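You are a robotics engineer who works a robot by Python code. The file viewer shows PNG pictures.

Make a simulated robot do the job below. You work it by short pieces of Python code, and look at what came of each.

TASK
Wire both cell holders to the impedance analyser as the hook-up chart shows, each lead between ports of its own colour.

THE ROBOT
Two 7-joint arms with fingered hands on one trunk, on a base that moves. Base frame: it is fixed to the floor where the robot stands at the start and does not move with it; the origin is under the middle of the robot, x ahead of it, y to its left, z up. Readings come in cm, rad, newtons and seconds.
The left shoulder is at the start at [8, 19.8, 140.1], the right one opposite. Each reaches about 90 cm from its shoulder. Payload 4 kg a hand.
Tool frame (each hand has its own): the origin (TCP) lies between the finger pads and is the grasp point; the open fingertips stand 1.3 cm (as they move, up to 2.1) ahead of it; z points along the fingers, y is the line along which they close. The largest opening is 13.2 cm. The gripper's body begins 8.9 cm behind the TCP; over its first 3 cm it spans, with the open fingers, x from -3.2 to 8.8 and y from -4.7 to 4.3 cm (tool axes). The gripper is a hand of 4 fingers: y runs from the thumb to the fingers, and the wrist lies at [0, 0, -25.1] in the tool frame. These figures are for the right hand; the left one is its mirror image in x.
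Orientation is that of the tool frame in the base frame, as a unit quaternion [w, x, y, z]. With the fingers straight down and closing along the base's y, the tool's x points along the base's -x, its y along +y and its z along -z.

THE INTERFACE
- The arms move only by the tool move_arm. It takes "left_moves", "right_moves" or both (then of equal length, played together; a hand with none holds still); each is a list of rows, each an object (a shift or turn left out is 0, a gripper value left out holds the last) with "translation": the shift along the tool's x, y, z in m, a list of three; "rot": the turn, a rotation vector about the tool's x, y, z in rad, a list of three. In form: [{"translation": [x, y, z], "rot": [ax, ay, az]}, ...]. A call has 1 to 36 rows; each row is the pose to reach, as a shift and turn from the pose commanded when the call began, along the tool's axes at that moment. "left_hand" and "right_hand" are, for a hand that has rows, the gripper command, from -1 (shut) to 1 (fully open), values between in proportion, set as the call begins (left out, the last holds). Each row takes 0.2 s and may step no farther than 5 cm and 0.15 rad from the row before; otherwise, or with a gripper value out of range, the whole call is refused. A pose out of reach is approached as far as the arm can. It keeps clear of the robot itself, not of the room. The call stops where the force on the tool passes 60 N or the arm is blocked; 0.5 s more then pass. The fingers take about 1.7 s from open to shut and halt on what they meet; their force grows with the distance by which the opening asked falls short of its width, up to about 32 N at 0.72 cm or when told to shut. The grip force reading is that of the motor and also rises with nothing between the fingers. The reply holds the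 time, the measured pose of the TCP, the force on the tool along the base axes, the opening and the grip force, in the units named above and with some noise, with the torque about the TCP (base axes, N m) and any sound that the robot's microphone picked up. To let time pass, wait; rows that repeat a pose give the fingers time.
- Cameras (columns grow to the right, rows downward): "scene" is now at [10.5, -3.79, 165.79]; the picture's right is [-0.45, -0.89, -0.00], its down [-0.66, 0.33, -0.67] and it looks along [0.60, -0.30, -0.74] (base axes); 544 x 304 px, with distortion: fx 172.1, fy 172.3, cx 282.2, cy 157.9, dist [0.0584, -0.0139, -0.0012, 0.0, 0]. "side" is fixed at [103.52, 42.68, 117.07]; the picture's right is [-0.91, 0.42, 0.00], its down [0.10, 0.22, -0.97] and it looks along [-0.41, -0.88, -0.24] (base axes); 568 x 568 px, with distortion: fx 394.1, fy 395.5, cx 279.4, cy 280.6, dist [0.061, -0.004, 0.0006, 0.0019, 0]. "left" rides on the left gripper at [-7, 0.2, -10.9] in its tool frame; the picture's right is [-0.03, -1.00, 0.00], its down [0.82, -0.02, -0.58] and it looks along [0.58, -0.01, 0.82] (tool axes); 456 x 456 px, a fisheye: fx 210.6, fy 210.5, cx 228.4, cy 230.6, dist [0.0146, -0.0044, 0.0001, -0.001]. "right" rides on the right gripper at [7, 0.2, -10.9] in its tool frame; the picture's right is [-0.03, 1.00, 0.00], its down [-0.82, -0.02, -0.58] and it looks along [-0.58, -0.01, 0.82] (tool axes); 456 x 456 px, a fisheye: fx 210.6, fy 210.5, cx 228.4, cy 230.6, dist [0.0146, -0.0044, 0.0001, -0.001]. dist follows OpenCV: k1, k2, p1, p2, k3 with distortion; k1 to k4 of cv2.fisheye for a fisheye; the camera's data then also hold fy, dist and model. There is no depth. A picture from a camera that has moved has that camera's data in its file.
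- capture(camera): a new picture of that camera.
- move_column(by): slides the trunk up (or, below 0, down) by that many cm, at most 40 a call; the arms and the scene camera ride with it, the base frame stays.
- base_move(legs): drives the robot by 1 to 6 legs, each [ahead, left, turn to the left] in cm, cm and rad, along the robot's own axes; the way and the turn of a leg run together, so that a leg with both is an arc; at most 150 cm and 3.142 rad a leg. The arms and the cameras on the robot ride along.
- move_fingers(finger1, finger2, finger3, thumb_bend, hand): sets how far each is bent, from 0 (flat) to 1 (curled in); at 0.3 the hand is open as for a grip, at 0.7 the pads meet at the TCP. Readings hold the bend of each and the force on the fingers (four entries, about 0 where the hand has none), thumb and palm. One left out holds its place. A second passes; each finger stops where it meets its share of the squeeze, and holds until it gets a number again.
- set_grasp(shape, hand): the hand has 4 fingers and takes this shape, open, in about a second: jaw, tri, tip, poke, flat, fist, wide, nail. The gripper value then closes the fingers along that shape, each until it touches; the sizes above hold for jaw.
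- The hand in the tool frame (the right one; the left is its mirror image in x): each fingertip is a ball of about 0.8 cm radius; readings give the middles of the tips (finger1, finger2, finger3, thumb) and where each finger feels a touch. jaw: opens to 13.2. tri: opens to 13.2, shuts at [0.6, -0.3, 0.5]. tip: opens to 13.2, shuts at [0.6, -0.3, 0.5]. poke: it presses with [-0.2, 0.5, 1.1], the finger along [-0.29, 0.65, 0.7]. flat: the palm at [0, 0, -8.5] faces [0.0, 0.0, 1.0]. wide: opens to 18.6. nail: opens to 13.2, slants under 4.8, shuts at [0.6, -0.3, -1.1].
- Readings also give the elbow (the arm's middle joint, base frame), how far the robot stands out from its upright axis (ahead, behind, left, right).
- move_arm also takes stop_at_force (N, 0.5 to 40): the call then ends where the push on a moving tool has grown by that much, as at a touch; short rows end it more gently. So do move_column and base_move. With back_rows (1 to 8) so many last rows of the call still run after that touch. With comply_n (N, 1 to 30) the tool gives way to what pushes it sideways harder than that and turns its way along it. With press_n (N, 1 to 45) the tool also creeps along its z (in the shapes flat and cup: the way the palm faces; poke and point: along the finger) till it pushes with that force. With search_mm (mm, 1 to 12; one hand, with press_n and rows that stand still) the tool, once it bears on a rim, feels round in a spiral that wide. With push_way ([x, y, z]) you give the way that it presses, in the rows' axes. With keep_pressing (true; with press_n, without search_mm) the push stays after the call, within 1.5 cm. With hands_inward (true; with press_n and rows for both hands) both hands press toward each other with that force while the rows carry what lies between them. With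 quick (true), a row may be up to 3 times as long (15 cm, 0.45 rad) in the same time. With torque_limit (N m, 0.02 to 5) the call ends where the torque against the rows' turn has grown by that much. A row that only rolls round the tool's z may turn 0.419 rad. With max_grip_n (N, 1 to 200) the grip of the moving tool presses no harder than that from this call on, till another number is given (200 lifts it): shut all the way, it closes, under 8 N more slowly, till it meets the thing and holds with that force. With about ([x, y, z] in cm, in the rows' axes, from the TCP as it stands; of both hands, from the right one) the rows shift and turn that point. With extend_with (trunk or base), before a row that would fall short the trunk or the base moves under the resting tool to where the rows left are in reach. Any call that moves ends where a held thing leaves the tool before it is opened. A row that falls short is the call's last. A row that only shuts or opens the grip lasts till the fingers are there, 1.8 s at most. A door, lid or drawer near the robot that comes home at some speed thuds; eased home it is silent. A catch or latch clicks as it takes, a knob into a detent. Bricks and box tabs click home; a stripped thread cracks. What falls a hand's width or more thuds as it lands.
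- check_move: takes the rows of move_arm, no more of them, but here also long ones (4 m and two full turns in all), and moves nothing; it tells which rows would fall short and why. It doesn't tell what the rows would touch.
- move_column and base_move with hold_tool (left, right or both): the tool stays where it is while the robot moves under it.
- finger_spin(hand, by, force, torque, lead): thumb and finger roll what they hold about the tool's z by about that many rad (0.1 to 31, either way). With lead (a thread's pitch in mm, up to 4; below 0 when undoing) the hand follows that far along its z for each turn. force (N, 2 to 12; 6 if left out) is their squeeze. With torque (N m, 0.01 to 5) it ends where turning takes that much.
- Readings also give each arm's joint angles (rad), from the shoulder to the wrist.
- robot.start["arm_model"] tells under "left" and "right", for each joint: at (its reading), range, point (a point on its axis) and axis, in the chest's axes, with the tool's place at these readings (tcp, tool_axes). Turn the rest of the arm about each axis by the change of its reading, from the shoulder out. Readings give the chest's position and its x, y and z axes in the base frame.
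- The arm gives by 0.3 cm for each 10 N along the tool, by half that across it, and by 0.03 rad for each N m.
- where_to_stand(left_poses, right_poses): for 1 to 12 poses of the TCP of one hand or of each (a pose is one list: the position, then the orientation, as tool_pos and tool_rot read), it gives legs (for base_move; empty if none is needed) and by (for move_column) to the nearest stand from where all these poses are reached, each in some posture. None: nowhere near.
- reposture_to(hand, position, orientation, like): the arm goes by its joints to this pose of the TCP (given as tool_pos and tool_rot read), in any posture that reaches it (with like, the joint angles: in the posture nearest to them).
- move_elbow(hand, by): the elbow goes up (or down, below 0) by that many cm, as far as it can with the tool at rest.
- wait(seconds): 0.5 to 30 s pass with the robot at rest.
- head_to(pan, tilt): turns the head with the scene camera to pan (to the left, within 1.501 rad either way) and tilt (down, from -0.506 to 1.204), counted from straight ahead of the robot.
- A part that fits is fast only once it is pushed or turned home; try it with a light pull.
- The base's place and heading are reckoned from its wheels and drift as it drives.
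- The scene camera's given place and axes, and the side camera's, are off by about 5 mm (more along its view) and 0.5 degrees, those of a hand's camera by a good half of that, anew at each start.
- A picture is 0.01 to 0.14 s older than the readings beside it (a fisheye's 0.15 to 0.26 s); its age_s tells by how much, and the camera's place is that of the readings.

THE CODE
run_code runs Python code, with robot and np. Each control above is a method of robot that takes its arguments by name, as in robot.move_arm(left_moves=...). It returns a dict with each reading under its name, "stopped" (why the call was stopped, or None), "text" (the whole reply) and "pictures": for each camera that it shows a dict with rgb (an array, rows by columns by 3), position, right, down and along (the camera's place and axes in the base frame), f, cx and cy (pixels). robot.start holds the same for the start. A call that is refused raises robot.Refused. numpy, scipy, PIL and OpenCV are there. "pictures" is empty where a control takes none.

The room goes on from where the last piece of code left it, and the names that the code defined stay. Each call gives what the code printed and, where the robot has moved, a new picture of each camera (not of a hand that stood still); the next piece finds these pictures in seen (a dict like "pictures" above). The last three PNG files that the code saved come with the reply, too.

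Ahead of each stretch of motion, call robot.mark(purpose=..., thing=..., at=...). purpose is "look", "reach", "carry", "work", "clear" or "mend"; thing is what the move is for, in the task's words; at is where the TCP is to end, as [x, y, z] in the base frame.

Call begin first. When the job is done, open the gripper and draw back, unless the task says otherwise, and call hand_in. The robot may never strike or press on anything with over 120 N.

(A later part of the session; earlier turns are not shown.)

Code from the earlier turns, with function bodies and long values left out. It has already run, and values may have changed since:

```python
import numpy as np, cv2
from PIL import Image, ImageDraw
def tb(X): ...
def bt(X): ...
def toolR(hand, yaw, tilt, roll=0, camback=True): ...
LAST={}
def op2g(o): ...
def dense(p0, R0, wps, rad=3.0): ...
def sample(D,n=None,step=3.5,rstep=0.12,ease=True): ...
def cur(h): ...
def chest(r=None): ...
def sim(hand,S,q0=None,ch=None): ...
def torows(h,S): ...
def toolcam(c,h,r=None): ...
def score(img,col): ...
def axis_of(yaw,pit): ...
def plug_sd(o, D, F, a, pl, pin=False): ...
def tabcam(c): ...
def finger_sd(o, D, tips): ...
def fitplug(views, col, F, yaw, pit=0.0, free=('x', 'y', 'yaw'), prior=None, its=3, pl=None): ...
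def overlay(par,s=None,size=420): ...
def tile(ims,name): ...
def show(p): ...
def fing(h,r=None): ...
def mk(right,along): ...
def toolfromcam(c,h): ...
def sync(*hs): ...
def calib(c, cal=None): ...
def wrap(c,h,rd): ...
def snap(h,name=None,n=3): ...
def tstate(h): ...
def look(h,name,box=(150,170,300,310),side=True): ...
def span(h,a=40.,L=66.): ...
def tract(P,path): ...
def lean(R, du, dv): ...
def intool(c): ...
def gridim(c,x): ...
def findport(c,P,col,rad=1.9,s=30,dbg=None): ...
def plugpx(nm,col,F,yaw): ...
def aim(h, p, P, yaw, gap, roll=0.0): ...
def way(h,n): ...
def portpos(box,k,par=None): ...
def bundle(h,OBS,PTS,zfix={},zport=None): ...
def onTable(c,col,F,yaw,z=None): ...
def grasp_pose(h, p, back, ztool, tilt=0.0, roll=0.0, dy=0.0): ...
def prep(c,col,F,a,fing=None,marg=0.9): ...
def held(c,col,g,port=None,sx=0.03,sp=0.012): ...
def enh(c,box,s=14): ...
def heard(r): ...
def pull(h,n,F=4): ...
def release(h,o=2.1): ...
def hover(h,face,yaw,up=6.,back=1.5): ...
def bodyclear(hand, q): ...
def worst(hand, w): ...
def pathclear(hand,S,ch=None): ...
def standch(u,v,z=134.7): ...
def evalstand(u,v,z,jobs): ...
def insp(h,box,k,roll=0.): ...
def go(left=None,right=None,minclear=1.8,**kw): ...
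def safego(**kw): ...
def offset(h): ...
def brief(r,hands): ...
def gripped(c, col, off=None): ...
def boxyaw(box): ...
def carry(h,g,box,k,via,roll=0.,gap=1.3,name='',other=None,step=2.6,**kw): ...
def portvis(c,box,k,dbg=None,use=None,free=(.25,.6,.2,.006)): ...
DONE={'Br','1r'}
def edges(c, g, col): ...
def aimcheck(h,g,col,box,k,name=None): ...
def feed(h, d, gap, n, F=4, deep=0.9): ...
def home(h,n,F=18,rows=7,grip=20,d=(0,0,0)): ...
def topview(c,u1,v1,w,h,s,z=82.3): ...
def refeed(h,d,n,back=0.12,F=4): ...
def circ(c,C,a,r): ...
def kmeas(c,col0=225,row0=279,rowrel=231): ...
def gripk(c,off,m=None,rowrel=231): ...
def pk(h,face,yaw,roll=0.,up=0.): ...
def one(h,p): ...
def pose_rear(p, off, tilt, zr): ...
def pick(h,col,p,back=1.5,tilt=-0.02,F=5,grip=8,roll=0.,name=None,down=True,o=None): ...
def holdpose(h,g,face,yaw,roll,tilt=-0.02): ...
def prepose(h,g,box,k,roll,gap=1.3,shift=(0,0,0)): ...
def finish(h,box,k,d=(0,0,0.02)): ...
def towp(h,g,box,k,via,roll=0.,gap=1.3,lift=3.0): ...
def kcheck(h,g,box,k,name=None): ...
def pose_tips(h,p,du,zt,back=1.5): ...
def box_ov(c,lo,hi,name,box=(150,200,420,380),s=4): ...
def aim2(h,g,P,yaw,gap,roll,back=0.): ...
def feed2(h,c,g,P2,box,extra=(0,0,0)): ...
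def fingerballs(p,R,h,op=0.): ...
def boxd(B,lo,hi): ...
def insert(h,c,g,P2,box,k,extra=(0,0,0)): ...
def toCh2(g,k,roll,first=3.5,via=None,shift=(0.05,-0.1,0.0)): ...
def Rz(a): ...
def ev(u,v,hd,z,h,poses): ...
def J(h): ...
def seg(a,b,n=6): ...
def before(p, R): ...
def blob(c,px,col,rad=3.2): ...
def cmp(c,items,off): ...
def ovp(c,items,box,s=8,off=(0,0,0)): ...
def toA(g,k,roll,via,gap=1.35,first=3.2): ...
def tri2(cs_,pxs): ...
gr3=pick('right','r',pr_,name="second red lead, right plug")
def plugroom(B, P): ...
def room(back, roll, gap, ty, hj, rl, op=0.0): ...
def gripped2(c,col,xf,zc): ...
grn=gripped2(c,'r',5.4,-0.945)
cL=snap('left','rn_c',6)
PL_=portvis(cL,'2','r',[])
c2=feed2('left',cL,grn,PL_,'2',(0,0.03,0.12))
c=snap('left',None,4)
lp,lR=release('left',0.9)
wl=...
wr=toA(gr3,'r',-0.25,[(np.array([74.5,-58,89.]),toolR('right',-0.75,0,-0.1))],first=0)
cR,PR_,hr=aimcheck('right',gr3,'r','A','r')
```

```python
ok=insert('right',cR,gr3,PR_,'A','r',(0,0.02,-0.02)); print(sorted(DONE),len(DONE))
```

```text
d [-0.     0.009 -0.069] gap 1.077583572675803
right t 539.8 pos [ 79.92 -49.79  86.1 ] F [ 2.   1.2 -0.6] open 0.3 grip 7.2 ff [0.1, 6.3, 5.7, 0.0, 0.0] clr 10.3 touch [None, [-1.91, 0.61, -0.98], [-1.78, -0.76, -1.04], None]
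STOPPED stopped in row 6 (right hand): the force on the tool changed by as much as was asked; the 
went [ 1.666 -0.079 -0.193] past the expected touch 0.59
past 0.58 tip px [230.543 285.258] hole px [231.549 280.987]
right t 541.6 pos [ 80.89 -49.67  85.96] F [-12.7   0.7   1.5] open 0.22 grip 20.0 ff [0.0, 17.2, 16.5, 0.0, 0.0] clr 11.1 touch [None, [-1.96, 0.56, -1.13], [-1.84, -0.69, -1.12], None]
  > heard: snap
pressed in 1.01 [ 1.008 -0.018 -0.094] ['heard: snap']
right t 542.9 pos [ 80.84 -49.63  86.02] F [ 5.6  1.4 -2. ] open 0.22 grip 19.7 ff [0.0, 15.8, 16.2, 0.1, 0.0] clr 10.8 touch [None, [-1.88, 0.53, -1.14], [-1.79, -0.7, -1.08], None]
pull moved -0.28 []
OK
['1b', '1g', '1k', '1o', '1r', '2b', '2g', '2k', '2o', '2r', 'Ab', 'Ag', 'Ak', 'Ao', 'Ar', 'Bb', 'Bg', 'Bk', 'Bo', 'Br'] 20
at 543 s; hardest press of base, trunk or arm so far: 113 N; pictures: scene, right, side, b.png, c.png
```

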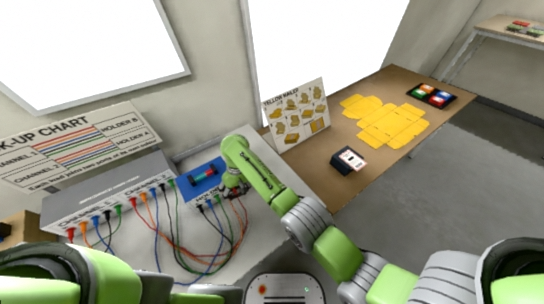

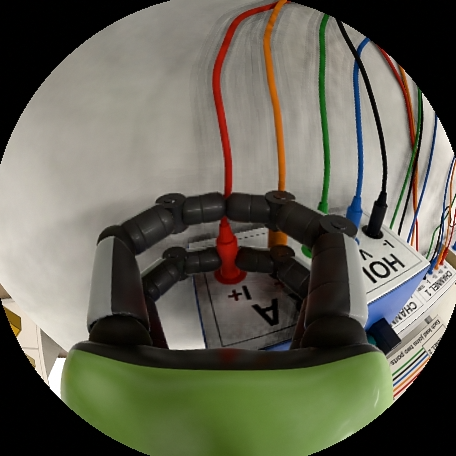

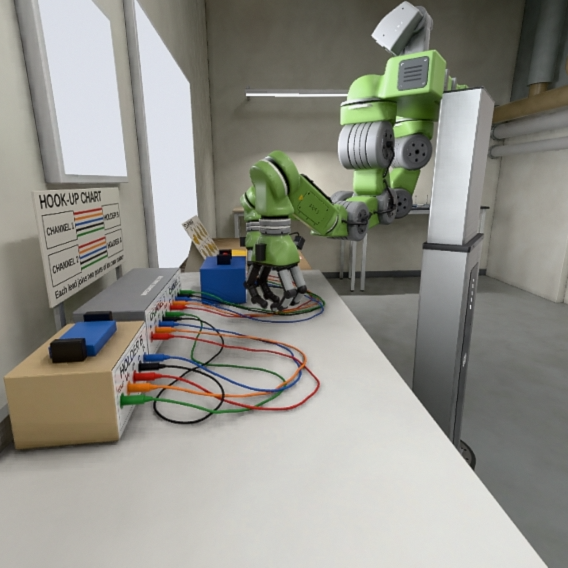

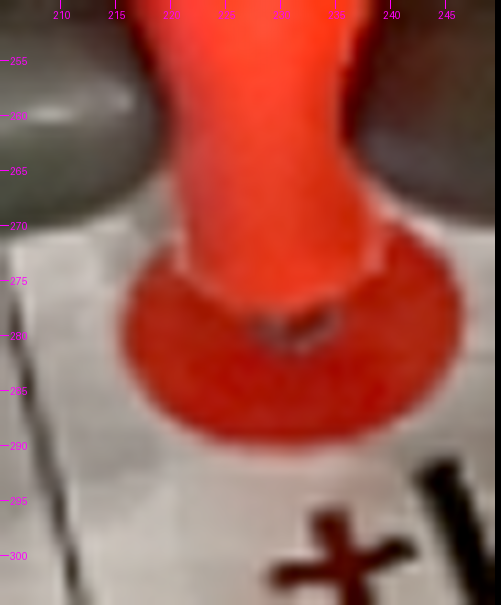

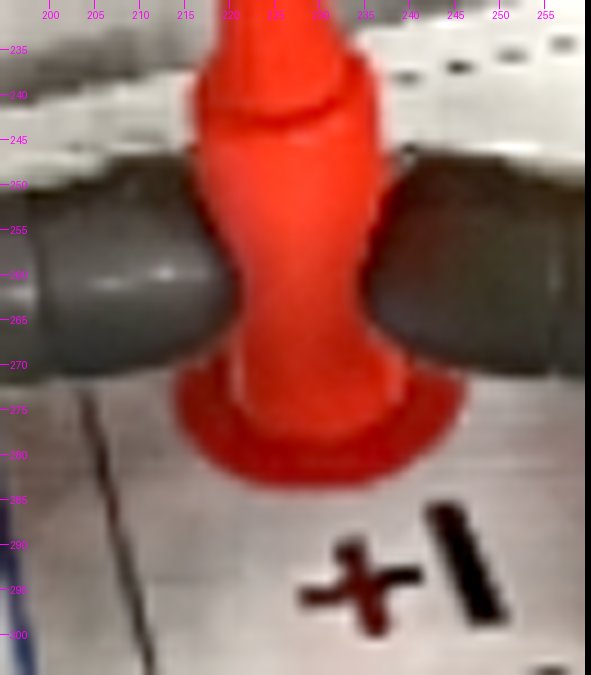

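```python
robot.mark(purpose="clear",thing="red plug in Holder A",at=[float(x) for x in bt([68,-56,94])])
tp,tR=release('right',2.0)
r=safego(right=[(tp-tR[:,2]*3.5+[-0.7,0,0],tR),(np.array([77,-52,91.5]),toolR('right',-0.05,0.05,-0.15))],step=2.2,rad=1.5,minclear=2.5)
sync('left','right')
wr=[(np.array([71,-54,96.]),toolR('right',-0.25,0.3,0))]
wl=[(np.array([71,6,97.]),toolR('left',0.8,0.3,0))]
c_=go(left=wl,right=wr,check=True,step=1.6)
if 'every row' in c_['text']:
    r=go(left=wl,right=wr,lo=13.2,ro=13.2,step=1.6,hold=4,minclear=2.5)
```

```text
right column clearance 8.7 at [ 77.  -52.   91.5] reach 54.4
5 every row is in reach
right fingertips at the last pose, as now bent (base frame): [[51.9, -74.2, 92.9], [55.1, -75.6, 93.1], [53.7, -78.9, 92.5], [50.4, -77.4, 92.4]]
right t 546.3 pos [ 76.93 -52.1   91.67] F [-0.1 -0.7 -0.4] open 2.05 grip 0.1 ff [0.0, 0.0, 0.0, 0.1, 0.0] clr 8.7 touch None
left column clearance 8.4 at [77.727  0.951 92.019] reach 39.9
right column clearance 8.5 at [ 76.409 -52.363  92.055] reach 47.9
8 every row is in reach
left fingertips at the last pose, as now bent (base frame): [[67.0, -22.1, 97.6], [70.2, -20.7, 98.7], [69.1, -18.3, 98.6], [65.9, -19.9, 97.6]]
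right fingertips at the last pose, as now bent (base frame): [[46.0, -73.2, 96.5], [48.8, -75.2, 97.6], [46.7, -78.2, 97.6], [43.8, -76.1, 96.5]]
left t 549.3 pos [70.86  6.17 96.98] F [ 0.5 -0.4 -0.3] open 13.18 grip 0.1 ff [0.0, 0.0, 0.0, 0.1, 0.1] clr 10.3 touch None
right t 549.3 pos [ 70.96 -53.68  95.98] F [0.  0.2 0.3] open 13.19 grip 0.0 ff [0.0, 0.0, 0.0, 0.0, 0.0] clr 9.4 touch None
at 549 s; hardest press of base, trunk or arm so far: 113 N; pictures: scene, right, left, side
```

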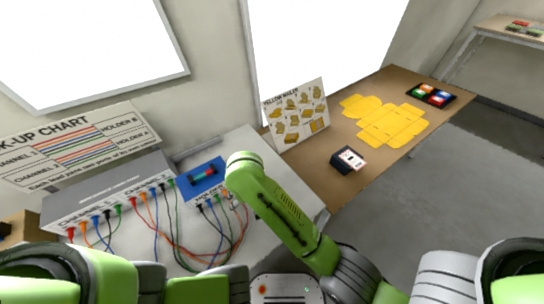

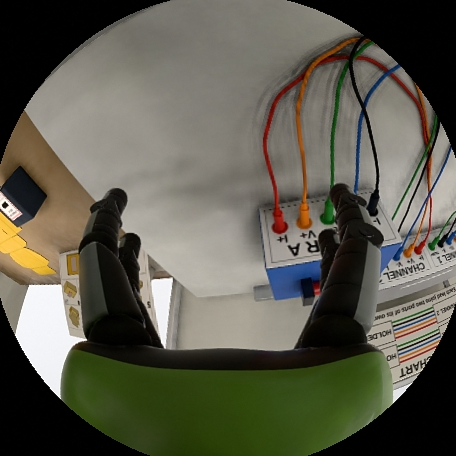

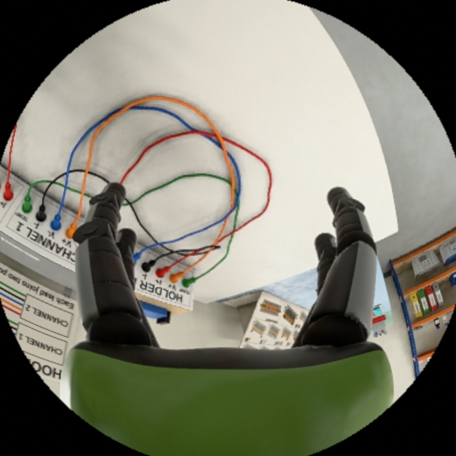

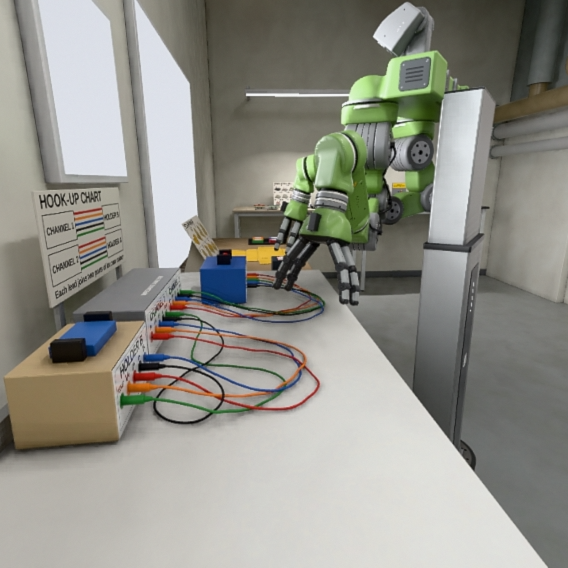

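```python
cd=snap('side','end_s',8); cs=snap('scene','end_h',8); cR=snap('right','end_r',6); cL=snap('left','end_l',6)
tile([enh(cd,(105,260,345,430),5)],'a.png')
im=Image.fromarray(np.clip(cs['rgb'][90:290,0:260]*1.1,0,255).astype(np.uint8)).resize((1300,1000),Image.BICUBIC); tile([np.array(im)],'b.png')
tile([enh(cR,(250,20,456,290),3),enh(cL,(0,80,280,320),3)],'c.png')
```

```text
at 549 s; hardest press of base, trunk or arm so far: 113 N; pictures: a.png, b.png, c.png
```

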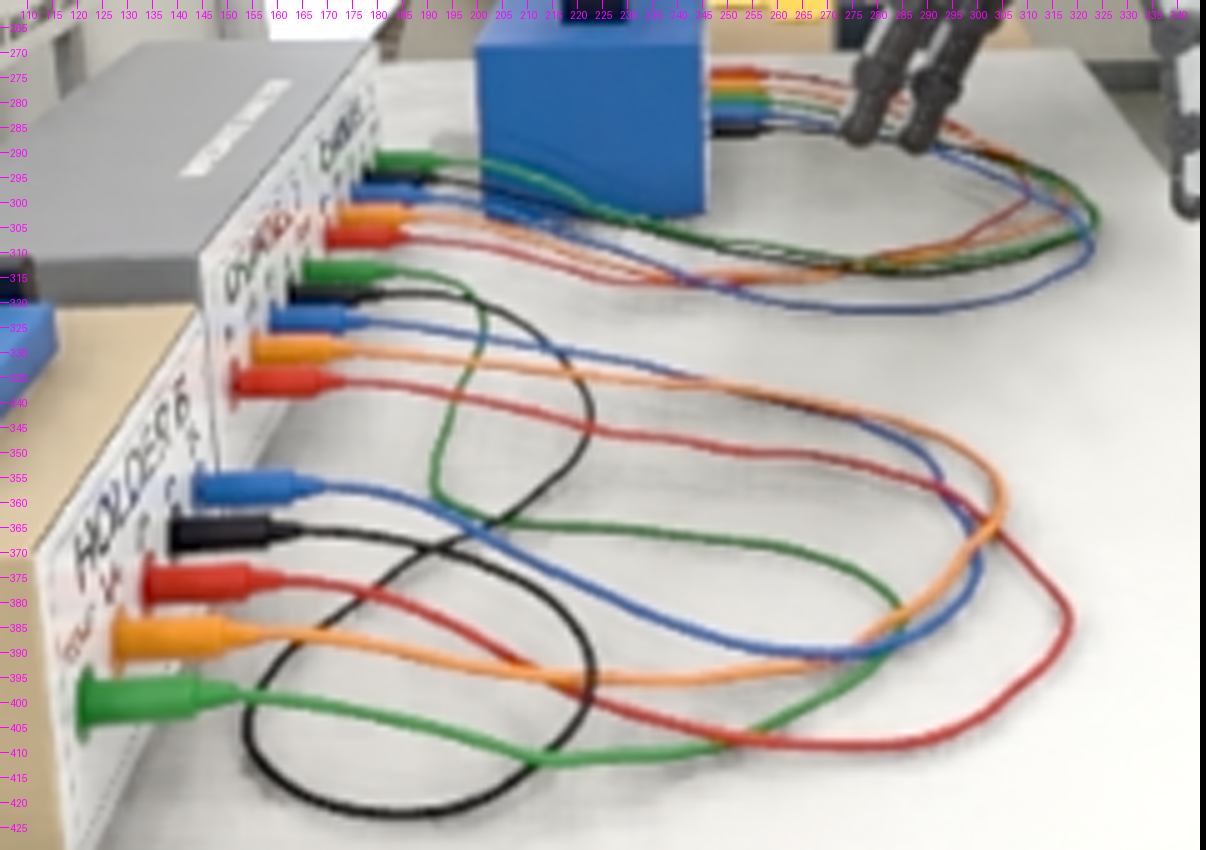

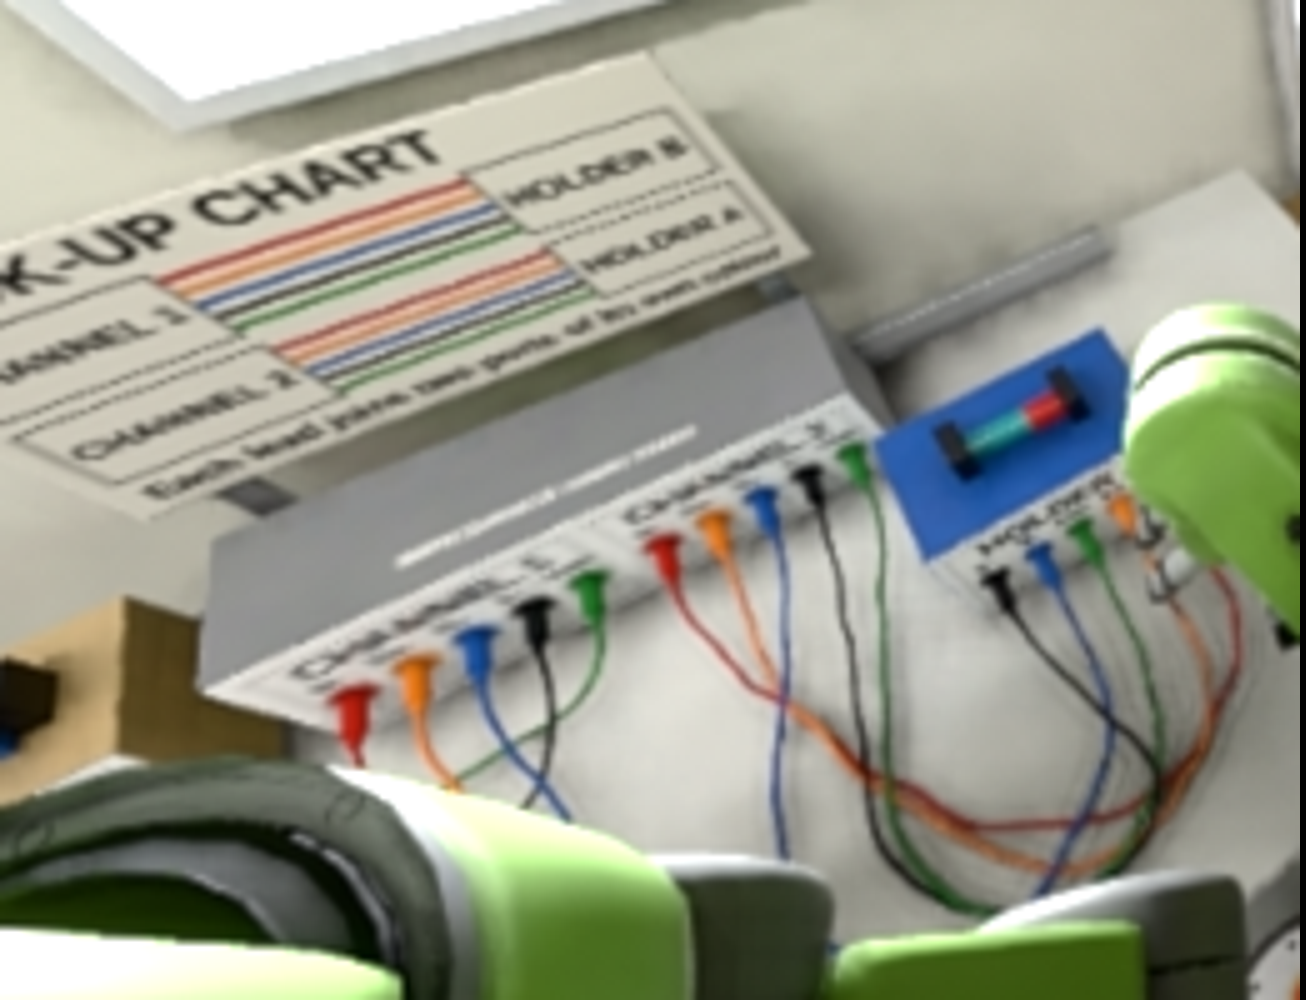

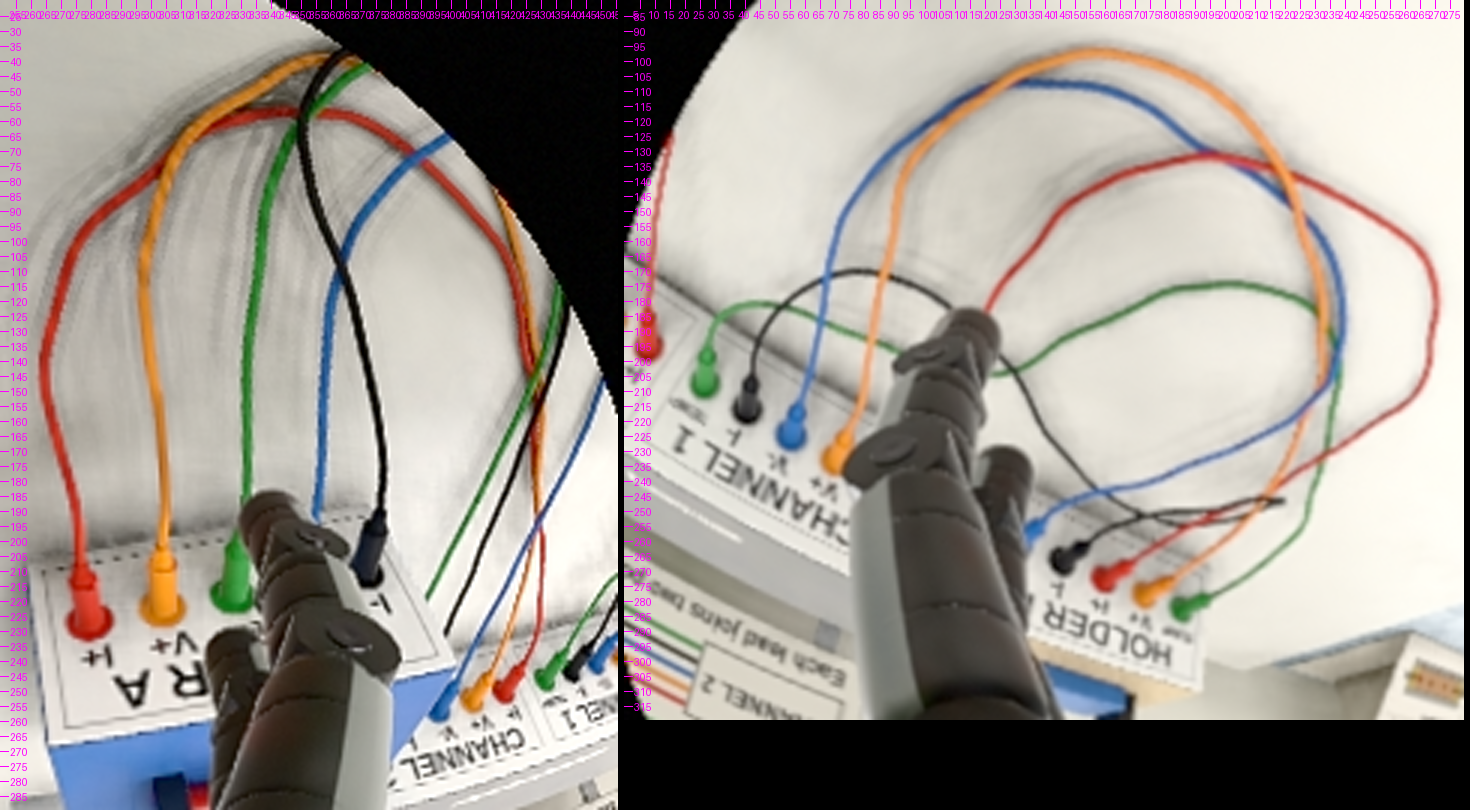

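Request:
hand_in()

```text
Handed in.
```

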